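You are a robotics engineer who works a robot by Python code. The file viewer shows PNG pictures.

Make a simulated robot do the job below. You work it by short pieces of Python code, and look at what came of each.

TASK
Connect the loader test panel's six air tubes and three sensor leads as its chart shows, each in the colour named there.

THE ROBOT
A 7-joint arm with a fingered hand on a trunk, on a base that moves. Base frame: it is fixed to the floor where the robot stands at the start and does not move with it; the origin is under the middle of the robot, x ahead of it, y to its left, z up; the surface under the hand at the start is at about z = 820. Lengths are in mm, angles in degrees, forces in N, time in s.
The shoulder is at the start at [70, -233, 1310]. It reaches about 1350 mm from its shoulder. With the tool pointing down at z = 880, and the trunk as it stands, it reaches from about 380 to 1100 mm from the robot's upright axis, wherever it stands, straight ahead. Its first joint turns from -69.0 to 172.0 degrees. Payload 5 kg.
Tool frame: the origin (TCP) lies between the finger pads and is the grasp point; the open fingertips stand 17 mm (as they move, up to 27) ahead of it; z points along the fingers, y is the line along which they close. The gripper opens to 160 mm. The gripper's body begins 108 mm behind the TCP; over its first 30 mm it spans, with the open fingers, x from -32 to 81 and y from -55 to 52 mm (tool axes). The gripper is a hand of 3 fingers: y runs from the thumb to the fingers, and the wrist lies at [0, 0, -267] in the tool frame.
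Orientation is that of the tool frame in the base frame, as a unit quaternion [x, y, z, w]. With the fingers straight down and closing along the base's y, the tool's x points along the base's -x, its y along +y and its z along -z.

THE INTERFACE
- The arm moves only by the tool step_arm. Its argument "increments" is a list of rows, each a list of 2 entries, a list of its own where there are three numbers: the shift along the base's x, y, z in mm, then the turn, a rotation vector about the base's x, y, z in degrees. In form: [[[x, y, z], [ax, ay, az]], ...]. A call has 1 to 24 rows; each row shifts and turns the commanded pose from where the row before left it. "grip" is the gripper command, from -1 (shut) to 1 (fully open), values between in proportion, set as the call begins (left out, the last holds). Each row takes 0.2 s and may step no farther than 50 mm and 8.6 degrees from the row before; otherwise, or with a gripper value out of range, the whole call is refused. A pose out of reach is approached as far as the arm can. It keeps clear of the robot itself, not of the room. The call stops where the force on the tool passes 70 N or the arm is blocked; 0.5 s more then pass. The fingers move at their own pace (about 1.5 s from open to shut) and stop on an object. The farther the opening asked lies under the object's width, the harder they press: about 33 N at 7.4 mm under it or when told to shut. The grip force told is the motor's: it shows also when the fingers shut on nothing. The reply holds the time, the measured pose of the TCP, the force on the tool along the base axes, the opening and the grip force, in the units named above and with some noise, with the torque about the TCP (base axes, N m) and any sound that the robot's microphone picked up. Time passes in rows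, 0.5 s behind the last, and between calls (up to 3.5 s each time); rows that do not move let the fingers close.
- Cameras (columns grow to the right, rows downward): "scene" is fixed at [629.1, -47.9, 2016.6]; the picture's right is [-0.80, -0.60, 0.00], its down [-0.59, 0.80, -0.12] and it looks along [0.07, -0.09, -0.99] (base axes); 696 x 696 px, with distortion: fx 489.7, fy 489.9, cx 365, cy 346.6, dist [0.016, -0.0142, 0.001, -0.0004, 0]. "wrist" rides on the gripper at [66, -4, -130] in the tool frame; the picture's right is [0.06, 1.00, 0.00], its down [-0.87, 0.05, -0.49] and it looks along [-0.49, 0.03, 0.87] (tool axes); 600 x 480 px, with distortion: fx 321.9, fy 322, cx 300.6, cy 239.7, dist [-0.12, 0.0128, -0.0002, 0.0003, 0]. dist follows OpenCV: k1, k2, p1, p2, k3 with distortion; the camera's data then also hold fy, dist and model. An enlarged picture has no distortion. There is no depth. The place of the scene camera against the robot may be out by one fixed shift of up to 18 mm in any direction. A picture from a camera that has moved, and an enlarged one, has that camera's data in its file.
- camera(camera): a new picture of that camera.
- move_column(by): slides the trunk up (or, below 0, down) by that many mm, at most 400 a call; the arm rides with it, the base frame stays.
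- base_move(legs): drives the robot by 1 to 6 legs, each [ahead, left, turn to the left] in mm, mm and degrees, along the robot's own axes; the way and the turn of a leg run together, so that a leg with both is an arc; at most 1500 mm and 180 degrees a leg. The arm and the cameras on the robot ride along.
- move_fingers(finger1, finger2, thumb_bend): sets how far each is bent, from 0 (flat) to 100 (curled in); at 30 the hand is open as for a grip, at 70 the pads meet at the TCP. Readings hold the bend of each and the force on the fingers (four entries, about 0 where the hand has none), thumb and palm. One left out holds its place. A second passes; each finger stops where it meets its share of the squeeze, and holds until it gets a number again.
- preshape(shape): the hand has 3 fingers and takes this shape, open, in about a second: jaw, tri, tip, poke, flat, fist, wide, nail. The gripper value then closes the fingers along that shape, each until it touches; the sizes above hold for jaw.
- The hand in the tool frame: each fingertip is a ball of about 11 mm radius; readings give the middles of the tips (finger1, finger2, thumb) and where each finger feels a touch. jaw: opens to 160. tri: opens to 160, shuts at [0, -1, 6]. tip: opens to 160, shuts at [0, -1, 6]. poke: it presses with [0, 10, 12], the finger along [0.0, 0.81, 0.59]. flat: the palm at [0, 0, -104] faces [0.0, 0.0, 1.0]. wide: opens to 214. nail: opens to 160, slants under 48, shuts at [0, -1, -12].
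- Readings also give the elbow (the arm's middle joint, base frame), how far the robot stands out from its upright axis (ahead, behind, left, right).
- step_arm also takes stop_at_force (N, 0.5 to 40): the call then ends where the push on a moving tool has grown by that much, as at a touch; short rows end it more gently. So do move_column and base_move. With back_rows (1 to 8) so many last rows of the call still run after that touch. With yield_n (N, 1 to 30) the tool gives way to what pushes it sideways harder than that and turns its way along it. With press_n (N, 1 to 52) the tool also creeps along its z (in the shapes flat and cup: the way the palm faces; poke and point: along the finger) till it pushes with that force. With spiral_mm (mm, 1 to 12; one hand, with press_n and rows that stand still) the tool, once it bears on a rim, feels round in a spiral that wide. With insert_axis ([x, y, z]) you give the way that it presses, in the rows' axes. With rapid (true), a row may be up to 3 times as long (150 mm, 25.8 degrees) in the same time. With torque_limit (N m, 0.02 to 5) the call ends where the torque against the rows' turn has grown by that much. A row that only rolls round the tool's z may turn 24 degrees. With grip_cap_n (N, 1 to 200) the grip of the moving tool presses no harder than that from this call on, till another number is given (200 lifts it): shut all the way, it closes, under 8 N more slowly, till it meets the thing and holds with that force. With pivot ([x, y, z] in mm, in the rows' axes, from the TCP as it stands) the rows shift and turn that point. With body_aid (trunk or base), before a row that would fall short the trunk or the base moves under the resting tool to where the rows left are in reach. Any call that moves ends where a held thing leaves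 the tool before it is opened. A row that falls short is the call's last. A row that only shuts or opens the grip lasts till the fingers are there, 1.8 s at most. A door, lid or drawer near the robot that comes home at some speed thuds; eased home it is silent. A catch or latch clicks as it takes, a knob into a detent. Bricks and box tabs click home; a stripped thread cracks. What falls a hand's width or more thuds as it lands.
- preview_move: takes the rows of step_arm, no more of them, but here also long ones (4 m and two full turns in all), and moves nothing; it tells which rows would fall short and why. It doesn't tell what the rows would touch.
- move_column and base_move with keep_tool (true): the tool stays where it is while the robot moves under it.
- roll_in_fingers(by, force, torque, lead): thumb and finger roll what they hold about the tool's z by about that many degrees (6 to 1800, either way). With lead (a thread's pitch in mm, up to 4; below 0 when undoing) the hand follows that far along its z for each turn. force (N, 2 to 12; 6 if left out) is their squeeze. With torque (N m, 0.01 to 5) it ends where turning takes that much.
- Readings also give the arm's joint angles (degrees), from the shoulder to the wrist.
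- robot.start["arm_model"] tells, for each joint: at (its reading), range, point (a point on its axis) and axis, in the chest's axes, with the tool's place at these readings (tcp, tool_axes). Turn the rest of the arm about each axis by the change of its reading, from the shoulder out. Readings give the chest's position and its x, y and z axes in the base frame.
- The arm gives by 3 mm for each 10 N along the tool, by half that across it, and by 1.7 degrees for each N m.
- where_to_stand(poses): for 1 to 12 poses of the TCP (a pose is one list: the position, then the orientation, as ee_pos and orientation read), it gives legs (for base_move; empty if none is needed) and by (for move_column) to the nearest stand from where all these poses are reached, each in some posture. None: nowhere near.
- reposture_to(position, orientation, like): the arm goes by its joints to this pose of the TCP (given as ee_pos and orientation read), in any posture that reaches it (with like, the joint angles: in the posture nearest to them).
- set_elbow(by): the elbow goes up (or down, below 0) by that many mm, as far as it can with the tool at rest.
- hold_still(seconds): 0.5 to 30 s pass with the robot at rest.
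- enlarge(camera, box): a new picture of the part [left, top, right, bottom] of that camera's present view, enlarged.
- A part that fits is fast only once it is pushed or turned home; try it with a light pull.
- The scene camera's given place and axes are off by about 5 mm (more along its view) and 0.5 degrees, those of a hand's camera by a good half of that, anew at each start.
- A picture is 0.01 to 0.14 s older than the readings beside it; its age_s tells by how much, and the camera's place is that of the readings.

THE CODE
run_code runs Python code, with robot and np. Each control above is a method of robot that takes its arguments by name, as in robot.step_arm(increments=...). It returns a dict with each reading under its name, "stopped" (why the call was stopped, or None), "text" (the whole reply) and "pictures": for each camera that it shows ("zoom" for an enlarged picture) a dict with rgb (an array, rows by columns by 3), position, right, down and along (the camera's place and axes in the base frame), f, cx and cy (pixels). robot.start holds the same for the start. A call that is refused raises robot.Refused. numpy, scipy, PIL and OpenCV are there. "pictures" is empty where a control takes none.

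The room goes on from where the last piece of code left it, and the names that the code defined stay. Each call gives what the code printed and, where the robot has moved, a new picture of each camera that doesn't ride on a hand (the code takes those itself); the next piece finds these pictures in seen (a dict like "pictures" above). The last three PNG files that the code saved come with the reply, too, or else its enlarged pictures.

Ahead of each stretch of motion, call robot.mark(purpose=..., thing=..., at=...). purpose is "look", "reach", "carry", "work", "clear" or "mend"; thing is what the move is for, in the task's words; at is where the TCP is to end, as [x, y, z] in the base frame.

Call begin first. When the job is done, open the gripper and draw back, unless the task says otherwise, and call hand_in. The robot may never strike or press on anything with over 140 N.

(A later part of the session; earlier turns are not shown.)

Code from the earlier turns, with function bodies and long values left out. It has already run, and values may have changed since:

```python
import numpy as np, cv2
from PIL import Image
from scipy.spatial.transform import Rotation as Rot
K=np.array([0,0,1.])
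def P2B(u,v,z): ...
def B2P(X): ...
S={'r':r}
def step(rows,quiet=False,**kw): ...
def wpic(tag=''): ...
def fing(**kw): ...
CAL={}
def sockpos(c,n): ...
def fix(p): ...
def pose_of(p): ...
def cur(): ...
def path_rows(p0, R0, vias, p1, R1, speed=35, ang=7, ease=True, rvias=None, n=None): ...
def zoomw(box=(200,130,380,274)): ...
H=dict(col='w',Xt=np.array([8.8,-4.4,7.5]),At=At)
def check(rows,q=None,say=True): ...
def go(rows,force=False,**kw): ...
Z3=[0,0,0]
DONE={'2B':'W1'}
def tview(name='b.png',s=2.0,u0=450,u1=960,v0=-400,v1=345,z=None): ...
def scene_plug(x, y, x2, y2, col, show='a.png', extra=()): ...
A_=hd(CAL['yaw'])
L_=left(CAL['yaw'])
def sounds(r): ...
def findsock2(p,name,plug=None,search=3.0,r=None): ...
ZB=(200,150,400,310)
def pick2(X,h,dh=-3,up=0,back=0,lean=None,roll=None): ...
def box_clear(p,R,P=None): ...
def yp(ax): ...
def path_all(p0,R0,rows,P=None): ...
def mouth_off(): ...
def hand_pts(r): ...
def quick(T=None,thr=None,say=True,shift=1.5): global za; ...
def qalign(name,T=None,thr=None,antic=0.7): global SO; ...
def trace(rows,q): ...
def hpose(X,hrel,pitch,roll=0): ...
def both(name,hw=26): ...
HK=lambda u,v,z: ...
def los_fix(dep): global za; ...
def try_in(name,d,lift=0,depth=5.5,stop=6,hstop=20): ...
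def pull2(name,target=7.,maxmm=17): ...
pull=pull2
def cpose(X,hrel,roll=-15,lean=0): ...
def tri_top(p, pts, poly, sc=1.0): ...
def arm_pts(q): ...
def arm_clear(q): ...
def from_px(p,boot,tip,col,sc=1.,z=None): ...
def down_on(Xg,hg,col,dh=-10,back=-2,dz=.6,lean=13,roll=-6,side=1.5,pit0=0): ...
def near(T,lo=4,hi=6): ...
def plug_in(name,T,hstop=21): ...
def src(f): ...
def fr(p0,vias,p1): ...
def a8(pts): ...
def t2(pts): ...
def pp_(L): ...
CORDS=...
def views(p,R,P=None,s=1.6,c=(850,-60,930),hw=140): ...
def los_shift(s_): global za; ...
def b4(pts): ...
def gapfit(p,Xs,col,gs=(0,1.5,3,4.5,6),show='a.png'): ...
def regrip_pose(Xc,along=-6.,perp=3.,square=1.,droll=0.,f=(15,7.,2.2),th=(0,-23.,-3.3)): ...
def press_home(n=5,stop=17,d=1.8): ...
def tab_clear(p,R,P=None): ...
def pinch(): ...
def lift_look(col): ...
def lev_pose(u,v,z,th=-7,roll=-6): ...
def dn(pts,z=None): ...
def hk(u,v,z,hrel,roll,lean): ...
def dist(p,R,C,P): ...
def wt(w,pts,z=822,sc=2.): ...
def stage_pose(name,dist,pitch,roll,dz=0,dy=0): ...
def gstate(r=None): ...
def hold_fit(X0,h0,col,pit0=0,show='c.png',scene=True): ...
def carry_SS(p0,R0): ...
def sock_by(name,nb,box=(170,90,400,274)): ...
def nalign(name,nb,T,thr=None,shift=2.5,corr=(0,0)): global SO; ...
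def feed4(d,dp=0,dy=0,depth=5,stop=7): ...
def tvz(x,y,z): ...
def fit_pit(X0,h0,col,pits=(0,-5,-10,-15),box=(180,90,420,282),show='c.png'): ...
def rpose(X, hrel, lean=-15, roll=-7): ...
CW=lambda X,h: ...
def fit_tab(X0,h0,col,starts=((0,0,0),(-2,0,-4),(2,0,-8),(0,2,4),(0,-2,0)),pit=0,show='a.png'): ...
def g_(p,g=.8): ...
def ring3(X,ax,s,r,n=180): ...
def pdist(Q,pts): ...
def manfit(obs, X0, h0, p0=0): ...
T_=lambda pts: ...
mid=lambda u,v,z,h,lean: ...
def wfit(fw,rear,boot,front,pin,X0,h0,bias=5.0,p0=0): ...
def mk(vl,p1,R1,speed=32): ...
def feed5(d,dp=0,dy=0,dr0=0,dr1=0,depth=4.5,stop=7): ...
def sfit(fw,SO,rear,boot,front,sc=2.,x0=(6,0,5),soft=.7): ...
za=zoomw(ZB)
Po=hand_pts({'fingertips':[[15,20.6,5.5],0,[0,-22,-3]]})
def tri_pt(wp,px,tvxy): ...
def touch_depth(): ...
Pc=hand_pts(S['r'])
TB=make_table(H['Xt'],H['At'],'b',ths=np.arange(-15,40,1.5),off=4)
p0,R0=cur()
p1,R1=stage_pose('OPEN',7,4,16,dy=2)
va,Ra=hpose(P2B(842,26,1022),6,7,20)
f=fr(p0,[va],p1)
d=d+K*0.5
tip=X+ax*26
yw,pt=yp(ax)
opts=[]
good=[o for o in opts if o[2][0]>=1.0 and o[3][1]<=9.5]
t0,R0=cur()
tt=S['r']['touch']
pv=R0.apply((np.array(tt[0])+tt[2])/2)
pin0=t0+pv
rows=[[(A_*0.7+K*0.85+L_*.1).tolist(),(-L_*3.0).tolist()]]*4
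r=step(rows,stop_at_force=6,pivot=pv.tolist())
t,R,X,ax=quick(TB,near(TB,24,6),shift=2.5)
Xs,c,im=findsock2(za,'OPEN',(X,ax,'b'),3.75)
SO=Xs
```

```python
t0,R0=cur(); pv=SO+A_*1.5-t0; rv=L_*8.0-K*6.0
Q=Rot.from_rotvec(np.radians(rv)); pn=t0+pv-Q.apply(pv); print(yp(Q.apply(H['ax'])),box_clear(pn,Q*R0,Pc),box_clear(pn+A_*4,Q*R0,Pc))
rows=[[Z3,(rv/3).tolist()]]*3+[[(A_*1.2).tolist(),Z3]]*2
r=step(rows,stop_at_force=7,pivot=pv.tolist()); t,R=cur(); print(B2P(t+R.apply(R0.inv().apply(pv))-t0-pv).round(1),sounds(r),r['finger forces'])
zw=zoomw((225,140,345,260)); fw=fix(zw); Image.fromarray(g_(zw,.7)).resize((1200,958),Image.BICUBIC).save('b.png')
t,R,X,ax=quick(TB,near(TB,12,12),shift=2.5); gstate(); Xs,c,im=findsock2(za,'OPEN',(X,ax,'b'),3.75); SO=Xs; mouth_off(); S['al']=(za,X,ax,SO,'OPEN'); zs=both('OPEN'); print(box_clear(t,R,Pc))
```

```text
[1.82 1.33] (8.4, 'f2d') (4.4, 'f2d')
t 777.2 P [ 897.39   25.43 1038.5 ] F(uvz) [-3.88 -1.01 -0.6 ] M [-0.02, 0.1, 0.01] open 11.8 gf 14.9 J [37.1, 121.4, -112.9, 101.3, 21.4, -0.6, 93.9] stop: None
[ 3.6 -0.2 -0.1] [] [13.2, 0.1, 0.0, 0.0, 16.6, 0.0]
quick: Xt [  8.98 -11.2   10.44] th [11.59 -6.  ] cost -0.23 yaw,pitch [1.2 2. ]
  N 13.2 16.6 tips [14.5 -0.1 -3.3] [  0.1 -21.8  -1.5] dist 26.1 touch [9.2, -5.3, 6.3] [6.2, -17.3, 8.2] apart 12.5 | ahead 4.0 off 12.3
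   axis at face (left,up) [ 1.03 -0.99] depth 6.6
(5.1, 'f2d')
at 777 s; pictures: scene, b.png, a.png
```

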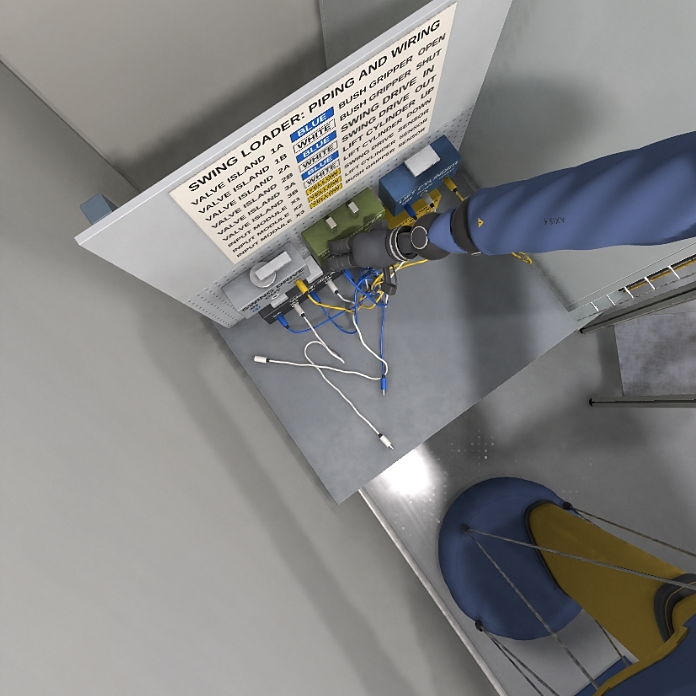

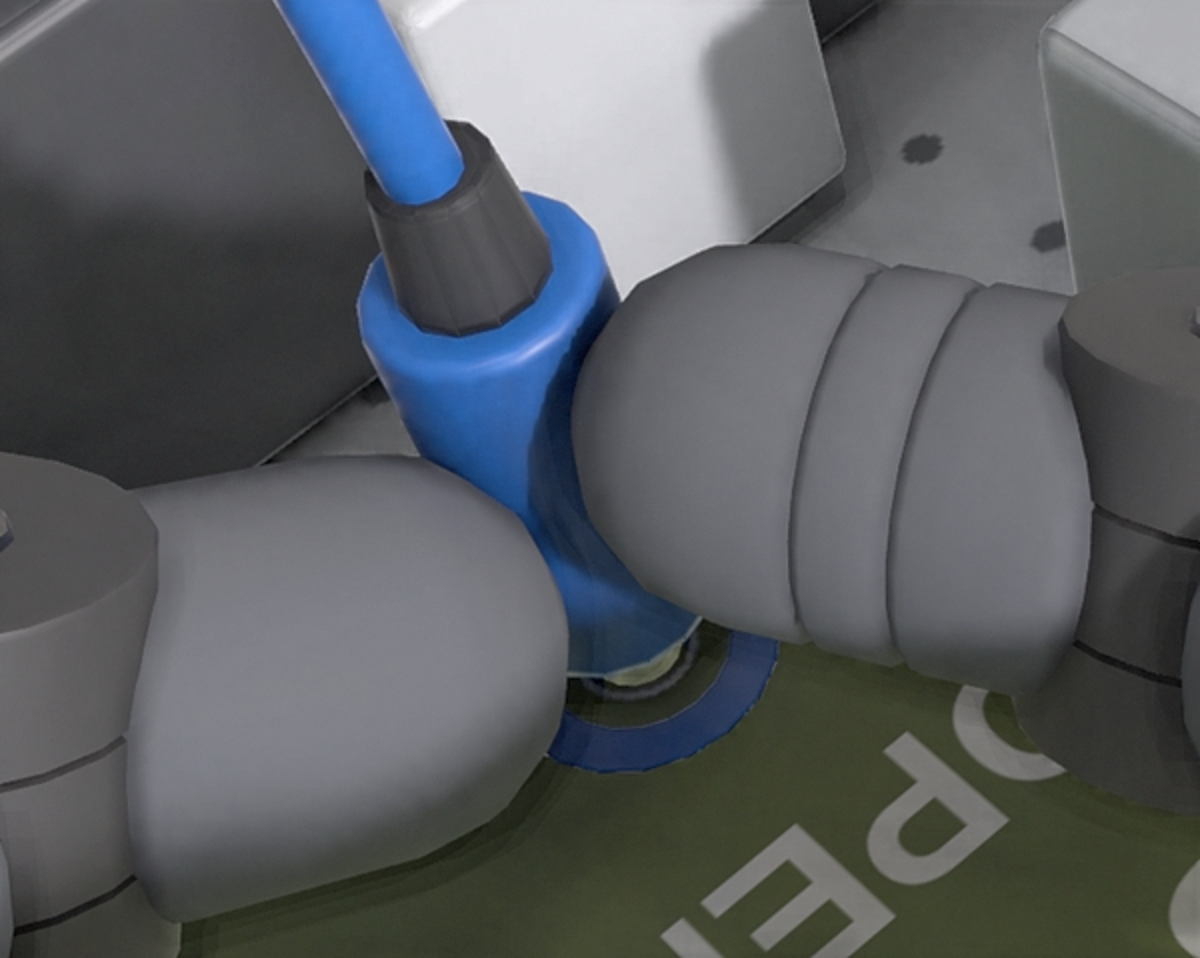

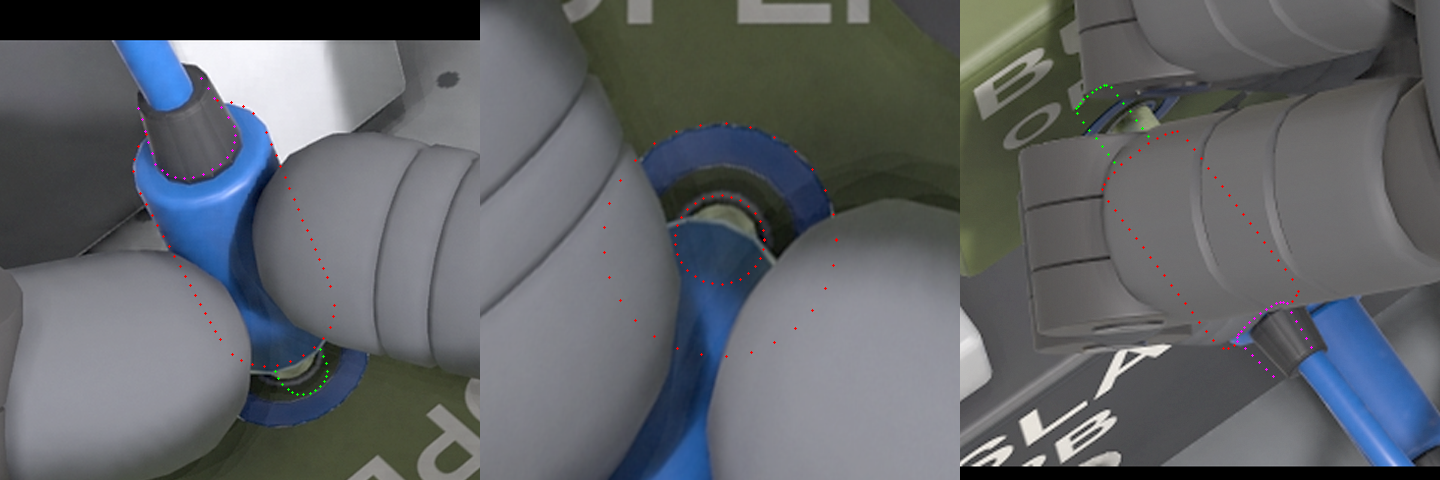

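```python
t0=cur()[0]
r=step([[(A_*1.8-L_*.08).tolist(),Z3]]*6,stop_at_force=13); print(B2P(cur()[0]-t0).round(1),sounds(r),r['finger forces']); gstate()
zw=zoomw((225,140,345,260)); fw=fix(zw); Image.fromarray(g_(zw,.7)).resize((1200,958),Image.BICUBIC).save('b.png'); t,R=cur(); print(box_clear(t,R,Pc))
```

```text
t 779.1 P [ 902.31   24.78 1038.5 ] F(uvz) [-5.66 -1.68  0.1 ] M [-0.17, -0.15, -0.04] open 12.7 gf 6.7 J [37.6, 121.2, -113.3, 100.8, 22.0, -1.0, 93.9] stop: stopped in row 6: the force on the tool changed by as much as was asked; the commanded pose now lies on the row's line, as far along as the tool got
[3.3 0.  0.8] [] [2.9, 4.4, 0.0, 0.0, 6.0, 0.1]
  N 2.9 6.0 tips [14.9  1.4 -1.9] [  0.  -21.7  -3.4] dist 27.5 touch [9.8, -5.7, 7.1] [6.9, -18.3, 9.4] apart 13.1 | ahead 4.0 off 12.6
(1.3, 'f2d')
at 779 s; pictures: scene, b.png
```

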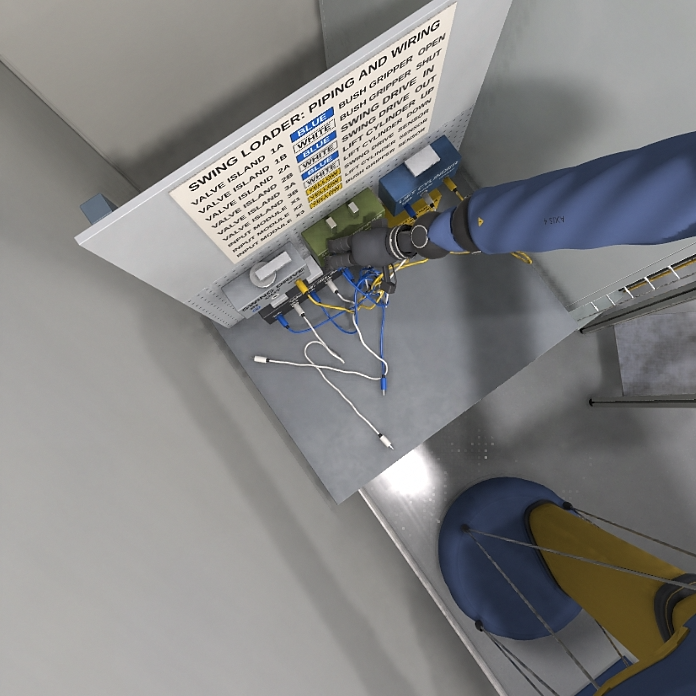

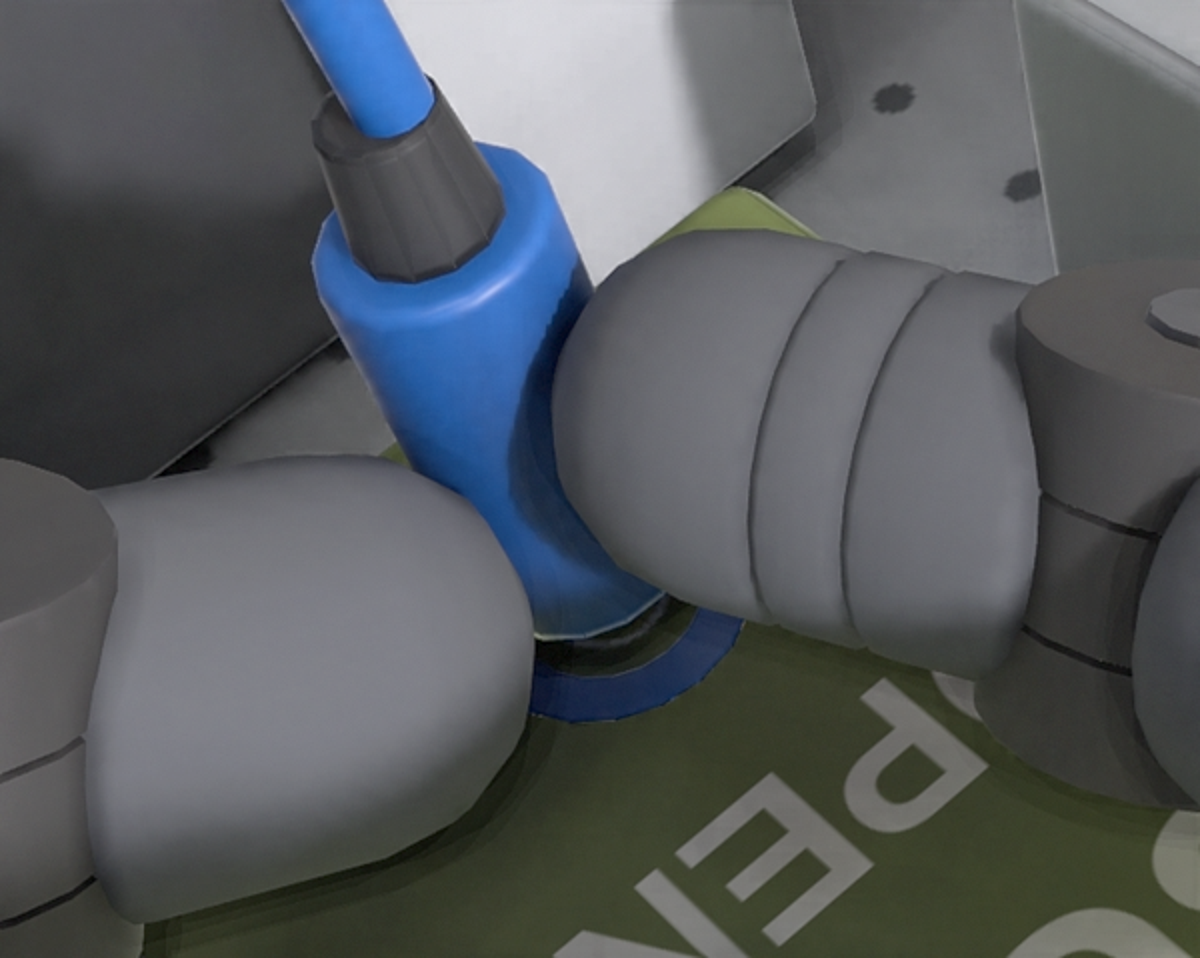

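```python
robot.mark(purpose='mend',thing='regrip the half-seated blue plug at OPEN behind its shoulder',at=(cur()[0]-A_*24-K*10).tolist())
r=fing(finger1=68,thumb_bend=58)
zw=zoomw((225,130,345,250)); fw=fix(zw); Image.fromarray(g_(zw,.7)).resize((1200,958),Image.BICUBIC).save('a.png')
za=zoomw(ZB); Xs,c,im=findsock2(za,'OPEN',None,5.); print(B2P(Xs-sockpos(CAL,'OPEN')),c); SO=Xs
```

```text
t 780.5 bend [68.0, 100.0, 58.0] tips [[15.0, 15.4, 4.8], [-15.2, -22.6, -54.4], [-0.3, -29.6, -1.1]] ff [0.0, 3.7, 0.1, 0.0, 0.0, 0.0] gf 1.7 F(uvz) [-3.03  0.62  1.3 ] stop None
[-0.    1.51 -0.61] 0.8133920411319637
at 781 s; pictures: scene, a.png
```

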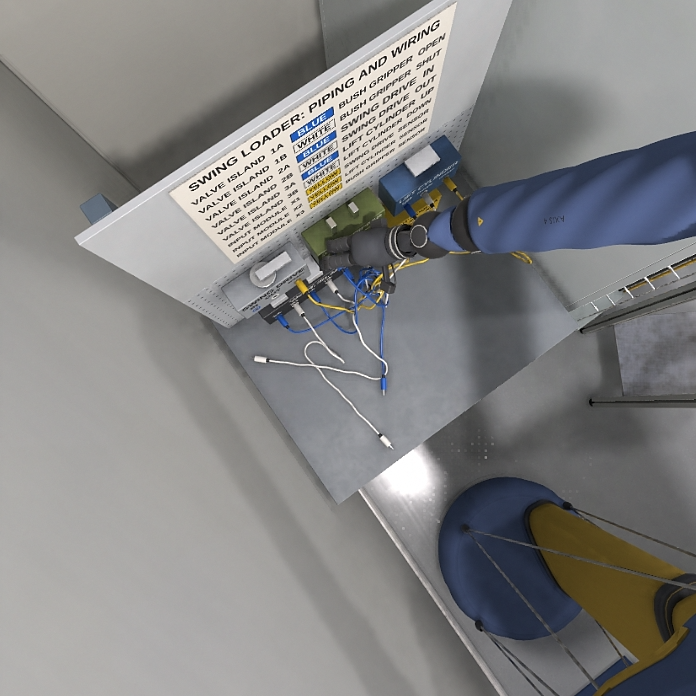

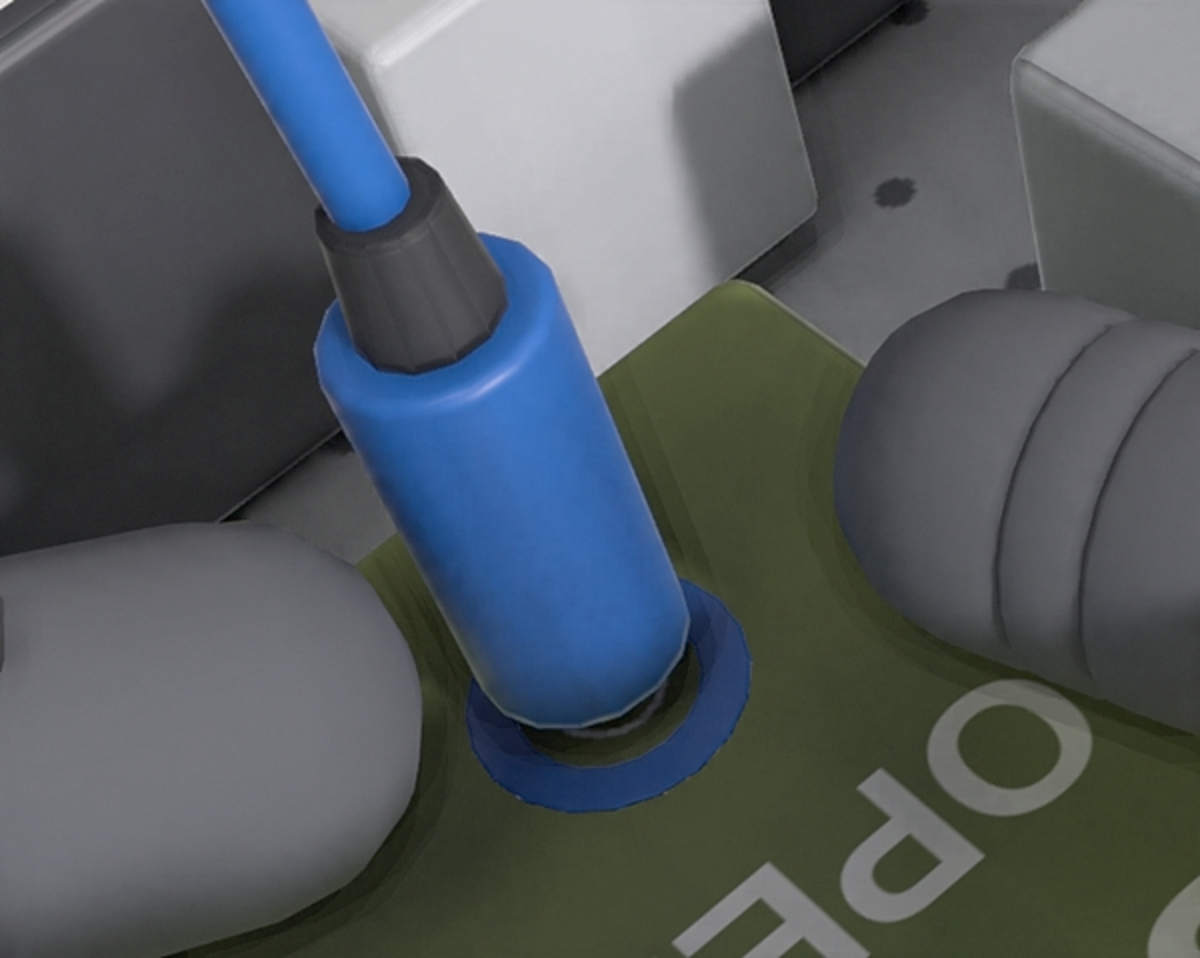

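```python
x,X,ax=sfit(fw,SO,[(314,350),(322,318),(320,385),(480,233),(515,240),(548,268)],(378,203),[(485,690),(510,715),(545,727),(590,725),(630,710),(665,683),(688,635)])
t,R=cur(); Pop=hand_pts(S['r'])
pn,Rn=regrip_pose(X-ax*24.0,0,4.5,0.7,-6,f=(15,2,-.5),th=(0,-16.5,-3.5))
p0,R0=cur(); comp=np.array(S['r']['contact_force'])*0.35; rows=path_rows(p0,R0,[p0+(pn-p0)*.45+K*3],pn+comp,Rn,n=4); path_all(p0,R0,rows,Pop)
ft=pn+Rn.apply(np.array(S['r']['fingertips']))[[0,2]]-X; print('   open balls',np.round([ft@ax,ft@np.cross(K,ax),ft@np.cross(ax,np.cross(K,ax))],1).T.tolist())
r=go(rows,stop_at_force=6); print(B2P(cur()[0]-pn),r['finger forces'])
zw=zoomw((235,170,375,282)); fw=fix(zw); Image.fromarray(g_(zw,.7)).resize((1200,958),Image.BICUBIC).save('a.png')
```

```text
gap,yaw,pitch,offs [ 3.4 -0.   3.8  0.3 -0.8] rms 0.12
  balls F,T [[3.0, 20.5, 21.2], [-0.3, -22.6, 0.3]]
square by -15.2 move [-22.1   0.8 -11.3] [array([-1. , 11. ,  6.5]), array([  1. , -12.6,   2.3])] (15.8, 'f2m') {} {}
0 [ 896.   28. 1039.] box (7.5, 'f2d') wall 288 tab 195 {'GS': (19.4, 'thm')} {'GS': (20, 'thm')}
1 [ 888.   28. 1036.] box (13.6, 'f1d') wall 296 tab 194 {} {}
2 [ 881.   28. 1031.] box (16.0, 'f2m') wall 293 tab 190 {} {}
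3 [ 878.   29. 1029.] box (16.9, 'f2m') wall 292 tab 188 {} {}
   open balls [[-16.0, 22.3, 8.9], [-27.7, -21.4, -6.4]]
sim: rows 4 margin 25 clear 103 ok True end [  34.  122. -106.  107.    9.  -11.  102.] elbow [ 557. -200. 1714.]
t 782.1 P [ 880.28   27.79 1029.  ] F(uvz) [0.6  0.09 1.2 ] M [0.03, 0.0, 0.03] open 31.3 gf 0.1 J [34.4, 122.1, -106.2, 106.8, 8.9, -10.5, 101.9] stop: None
[-0.35 -1.49 -1.2 ] [0.2, 0.0, 0.1, 0.0, 0.0, 0.1]
at 782 s; pictures: scene, a.png
```

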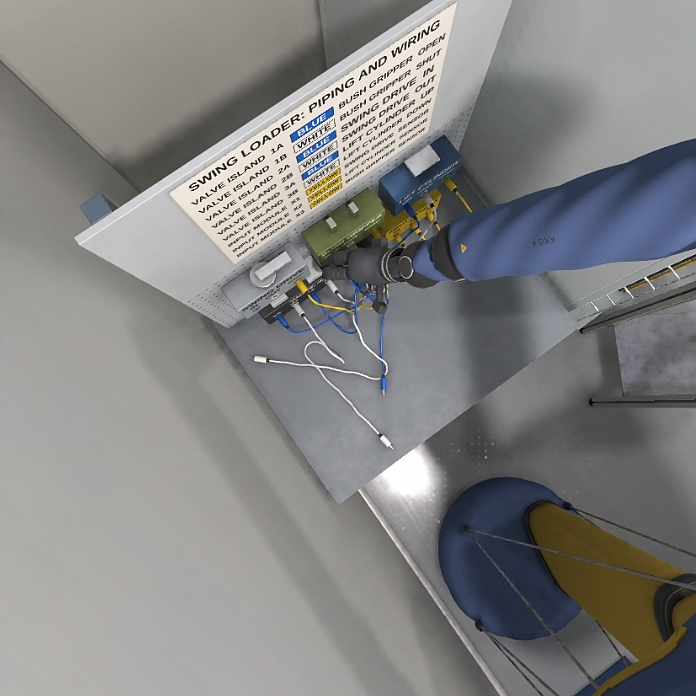

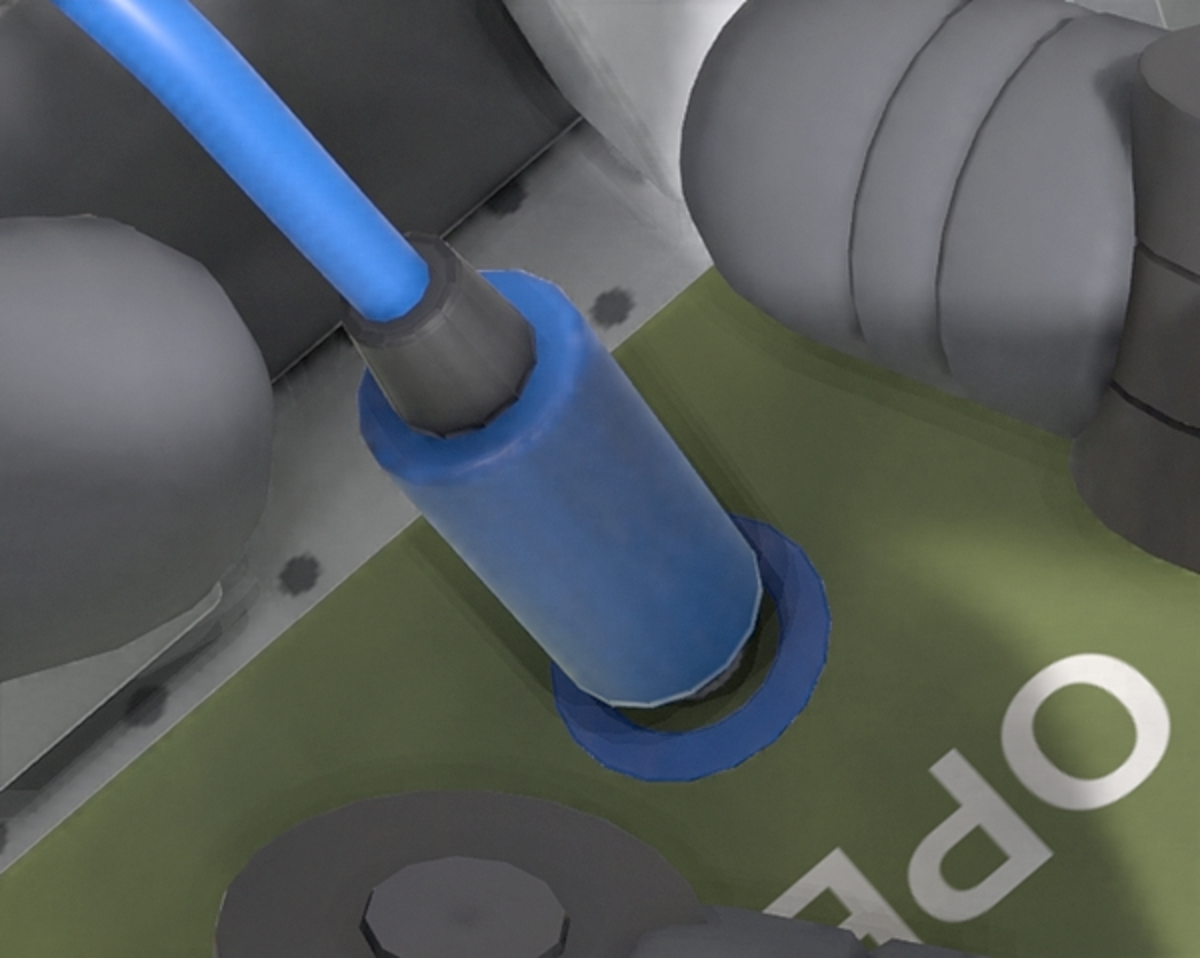

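```python
za=zoomw(ZB); Xs,c,im=findsock2(za,'OPEN',None,5.); print(B2P(Xs-sockpos(CAL,'OPEN')),c); SO=Xs
x,X,ax=sfit(fw,SO,[(358,410),(362,380),(364,440),(485,270),(520,270),(555,285)],(402,292),[(580,688),(612,705),(650,707),(690,695),(725,668),(752,630),(762,585)])
t,R=cur(); H.update(Xt=R.inv().apply(X-t),At=R.inv().apply(ax),X=X,ax=ax)
r=fing(finger1=78,thumb_bend=63); gstate()
zw=zoomw((235,170,375,282)); fw=fix(zw); Image.fromarray(g_(zw,.7)).resize((1200,958),Image.BICUBIC).save('a.png')
```

```text
[-0.   -0.28 -3.2 ] 0.6904094121526141
gap,yaw,pitch,offs [ 3.8  0.1  3.1 -0.  -0.6] rms 0.07
  balls F,T [[-15.6, 23.7, 7.5], [-26.9, -20.0, -5.6]]
t 783.3 bend [75.0, 100.0, 63.0] tips [[15.0, -0.4, -3.0], [-14.5, -25.1, -52.5], [0.0, -18.5, -3.7]] ff [10.2, 0.0, 0.0, 0.0, 12.3, 0.0] gf 11.2 F(uvz) [-0.18 -1.42 -0.7 ] stop None
  N 10.2 12.3 tips [15.  -0.4 -3. ] [  0.  -18.5  -3.7] dist 23.5 touch [10.4, -5.7, -1.6] [4.5, -11.7, -1.5] apart 8.4 | ahead 25.3 off 5.6
at 783 s; pictures: scene, a.png
```

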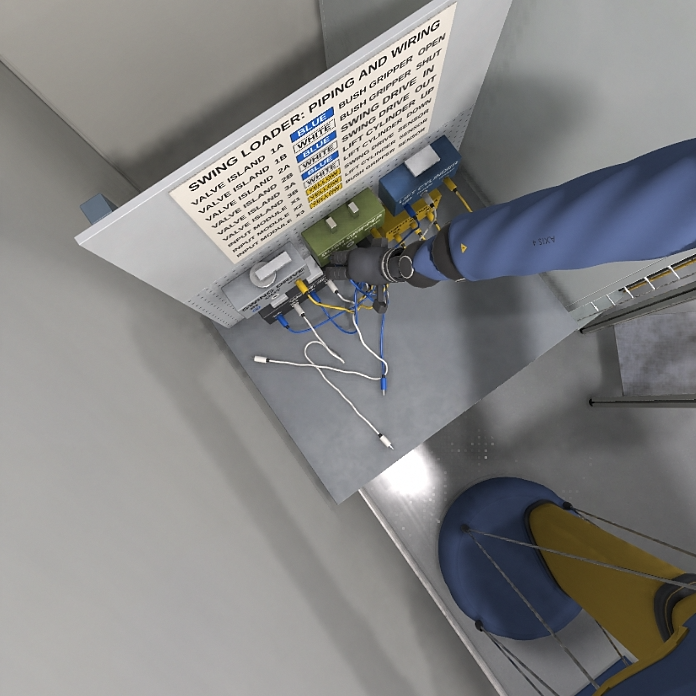

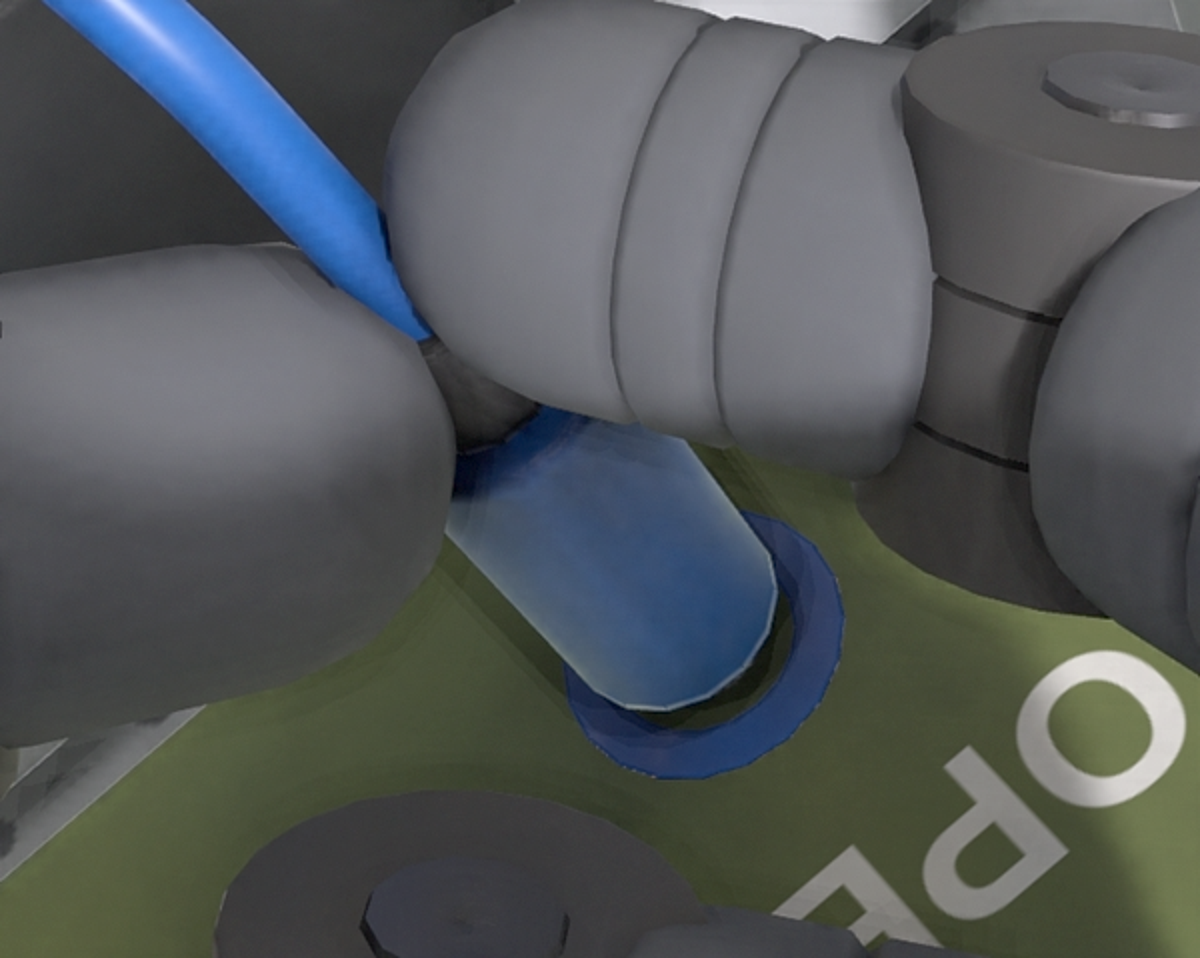

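```python
robot.mark(purpose='work',thing='push blue air tube home into BUSH GRIPPER OPEN',at=(cur()[0]+A_*7).tolist())
t0=cur()[0]
r=step([[(A_*1.8-L_*.4-K*.2).tolist(),Z3]]*2+[[(A_*1.8).tolist(),Z3]]*7,stop_at_force=24); print(B2P(cur()[0]-t0).round(1),sounds(r)); gstate()
zw=zoomw((235,170,375,282)); fw=fix(zw); Image.fromarray(g_(zw,.7)).resize((900,718),Image.BICUBIC).save('a.png')
```

```text
t 785.3 P [ 886.16   25.45 1028.4 ] F(uvz) [-23.32  -2.85  -0.6 ] M [0.08, 0.12, -0.23] open 8.5 gf 22.8 J [34.3, 121.6, -105.7, 105.2, 7.7, -9.1, 102.8] stop: None
[ 7.6 -1.4  1. ] ['heard: snap']
  N 17.8 28.7 tips [15.1 -0.8 -5.8] [  0.5 -17.5  -4.4] dist 22.2 touch [10.7, -6.0, -3.7] [1.6, -11.0, -0.4] apart 10.9 | ahead 26.2 off 7.1
at 785 s; pictures: scene, a.png
```

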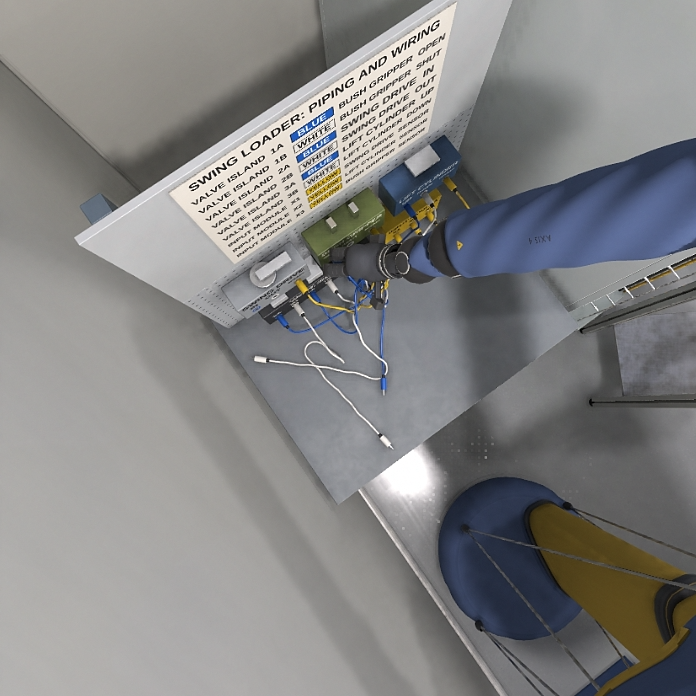

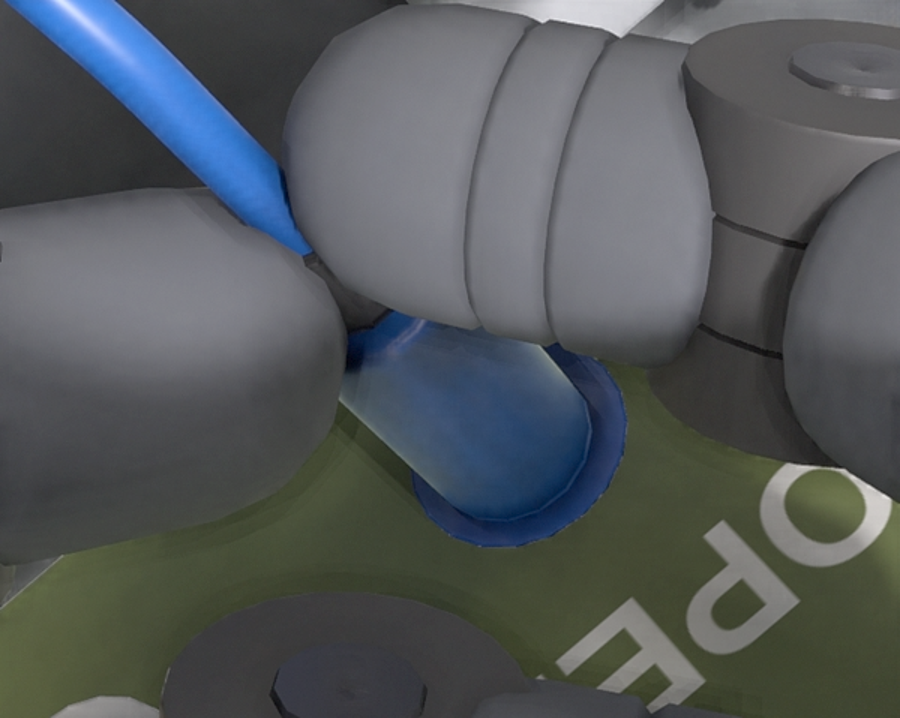

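```python
F=pull('OPEN',target=5.5); gstate(); DONE['OPEN']='B2'
tview('b.png')
```

```text
pull 15.0 mm -> 4.5 N [] ff [12.8, 0.0, 0.0, 0.0, 15.9, 0.0] None
  N 12.8 15.9 tips [15.9  1.2 -3.5] [ -0.5 -15.1  -4.3] dist 23.1 touch [8.9, -3.1, -1.9] [4.4, -7.8, -2.1] apart 6.5 | ahead 24.5 off 6.9
at 787 s; pictures: scene, c.png, b.png
```

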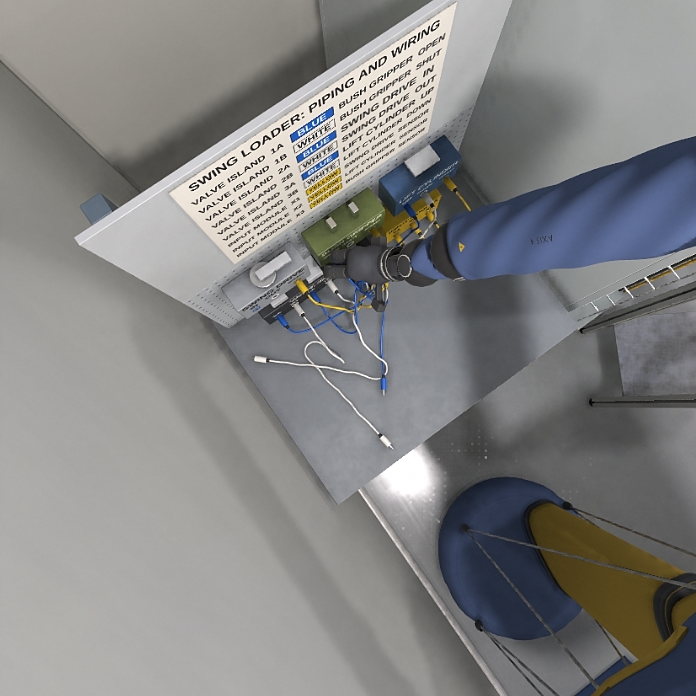

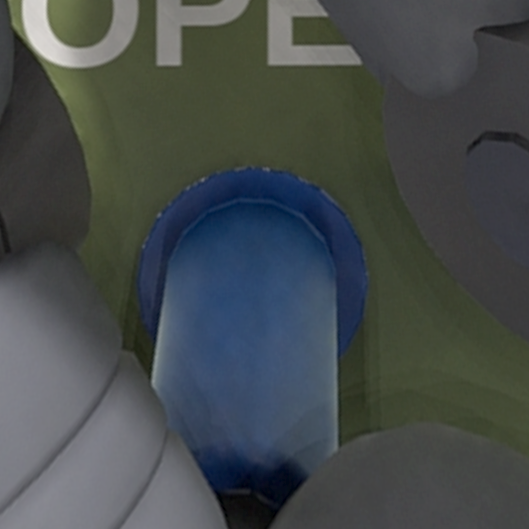

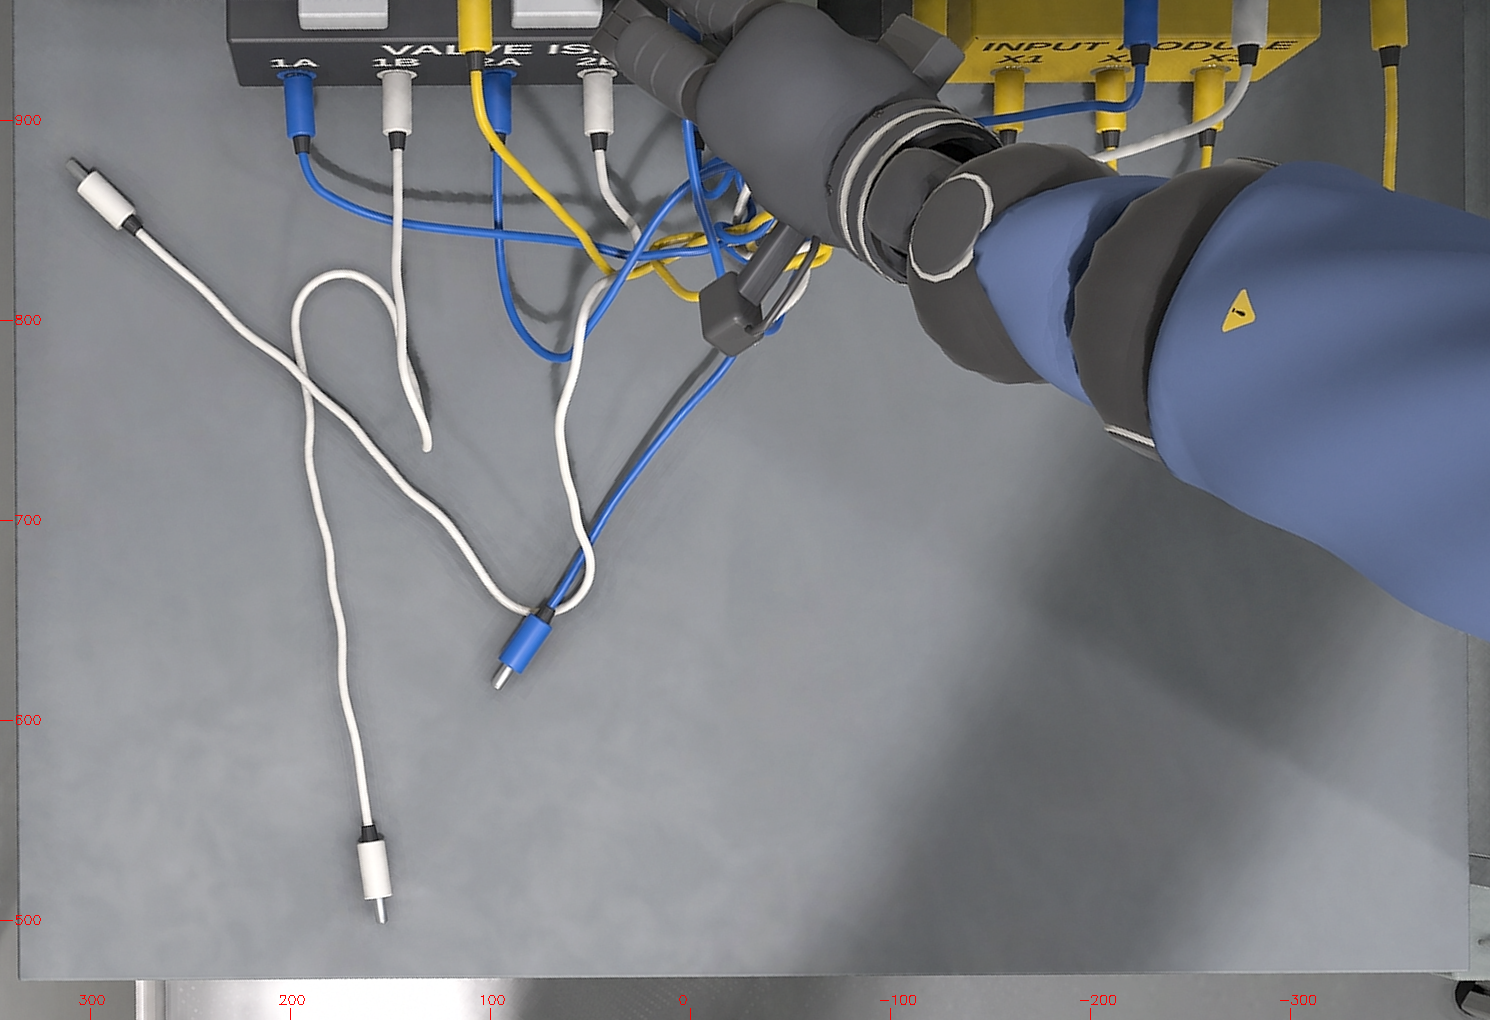

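```python
XB,hB=scene_plug(550,607,497,686,'b'); hB=hB%360
CORDS['OPEN']=T_([(685,70,1024),(690,130,1015),(705,220,985),(730,290,940),(775,325,890)])
CORDS['W1']=T_([(610,280,905),(583,310,895),(562,420,860),(575,510,835),(590,570,824),(560,608,822),(510,604,822),(440,520,822),(300,375,826),(135,228,823)])
CORDS['W2']=T_([(397,150,873),(400,330,865),(428,445,850),(400,330,830),(345,272,823),(297,320,822),(310,460,822),(340,650,822),(368,825,824)])
CORDS.pop('X2',None)
ph,Rh=pick2(XB,hB-180,-8,28,-4,-15,-7)
p0,R0=cur(); vias=[p0-A_*8+K*18,p0-A_*60+K*30+L_*10,P2B(700,70,1000)]
f=fr(p0,vias,ph); rows=path_rows(p0,R0,vias,ph,Rh,speed=34,ang=7,rvias=[(f[0],R0)]); check(rows); trace(rows,None); path_all(p0,R0,rows,Po)
```

```text
plug [638.39  82.33 826.63] heading rel 145.1
sim: rows 12 margin 16 clear 115 ok True end [ 27. 103. -92. 122. -33. -39. 156.] elbow [ 638.  -93. 1578.]
     [  34.  124. -105.  109.    8.  -11.  102.] 23 116 [ 549. -204. 1728.]
     [ 31. 126. -98. 121.  -4. -23. 114.] 21 123 [ 539. -197. 1754.]
     [ 29. 120. -93. 128. -18. -34. 132.] 16 156 [ 576. -164. 1712.]
     [ 28. 109. -91. 125. -30. -39. 150.] 19 205 [ 623. -115. 1623.]
     [ 27. 103. -92. 122. -33. -39. 156.] 16 206 [ 638.  -93. 1578.]
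0 [ 874.   27. 1046.] box (22.1, 'f1d') wall 293 tab 206 {'OPEN': (7.9, 'thtip')} {'OPEN': (8, 'thtip')}
1 [ 843.   32. 1056.] box (50.7, 'f1d') wall 286 tab 217 {} {}
2 [ 811.   39. 1057.] box (79.8, 'f1d') wall 276 tab 219 {} {}
3 [ 780.   48. 1050.] box (99, None) wall 266 tab 212 {} {}
4 [ 750.   57. 1037.] box (99, None) wall 255 tab 199 {} {}
5 [ 723.   65. 1020.] box (99, None) wall 242 tab 182 {} {}
6 [698.  70. 998.] box (99, None) wall 229 tab 161 {} {}
7 [678.  73. 972.] box (99, None) wall 220 tab 135 {} {}
8 [663.  74. 942.] box (99, None) wall 212 tab 106 {} {}
9 [651.  75. 911.] box (99, None) wall 204 tab 75 {} {}
10 [643.  74. 879.] box (99, None) wall 199 tab 43 {} {}
11 [641.  74. 865.] box (99, None) wall 197 tab 30 {} {}
at 787 s; pictures: a.png
```

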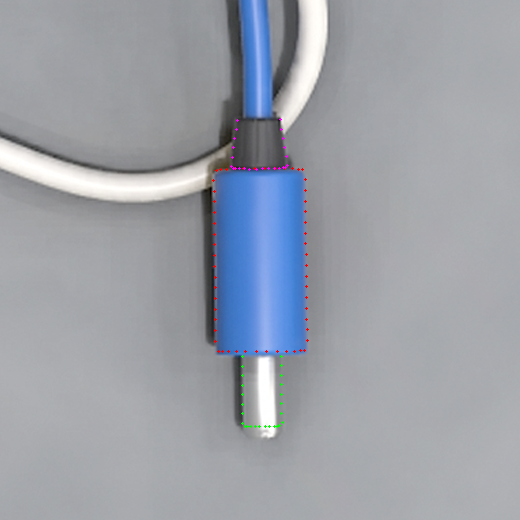

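```python
robot.mark(purpose='clear',thing='blue air tube in BUSH GRIPPER OPEN',at=(p0-A_*60+K*30).tolist())
r=fing(finger1=66,thumb_bend=56)
p0,R0=cur(); vias=[p0-A_*8+K*18,p0-A_*60+K*30+L_*10,P2B(700,70,1000)]
f=fr(p0,vias,ph); rows=path_rows(p0,R0,vias,ph,Rh,speed=34,ang=7,rvias=[(f[0],R0)])
robot.mark(purpose='reach',thing='free plug of the blue air tube from 2A',at=(ph-K*28).tolist())
r=go(rows); r=fing(finger1=66,thumb_bend=61,finger2=100)
XB,hB=fit_tab(XB,hB,'b'); tview('b.png'); w=wpic(); Image.fromarray(g_(w)).resize((1000,800)).save('c.png')
```

```text
t 787.5 bend [65.0, 100.0, 56.0] tips [[14.9, 20.8, 7.2], [-14.5, -25.1, -52.5], [-0.4, -29.5, -1.5]] ff [0.1, 0.1, 0.1, 0.1, 0.0, 0.0] gf 0.0 F(uvz) [-0.15  0.48 -0.1 ] stop None
sim: rows 12 margin 16 clear 116 ok True end [ 27. 103. -92. 122. -33. -39. 156.] elbow [ 636.  -93. 1578.]
t 791.0 P [641.94  74.06 866.2 ] F(uvz) [-0.76  0.08 -0.3 ] M [-0.02, 0.0, 0.0] open 37.0 gf 0.1 J [27.3, 103.3, -92.0, 121.6, -31.9, -38.5, 155.8] stop: None
t 791.9 bend [66.0, 100.0, 63.0] tips [[14.4, 19.4, 7.6], [-14.5, -25.1, -52.5], [0.4, -20.2, -2.2]] ff [0.0, 0.0, 0.0, 0.1, 0.0, 0.0] gf 0.0 F(uvz) [-0.63  0.01  0.3 ] stop None
plug [639.3  82.5 826.6] heading 145.1 cost -0.43 balls F,T (along,left,up) [[-7.1, -18.5, 33.7], [2.6, 23.5, 34.3]]
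at 792 s; pictures: scene, a.png, b.png, c.png
```

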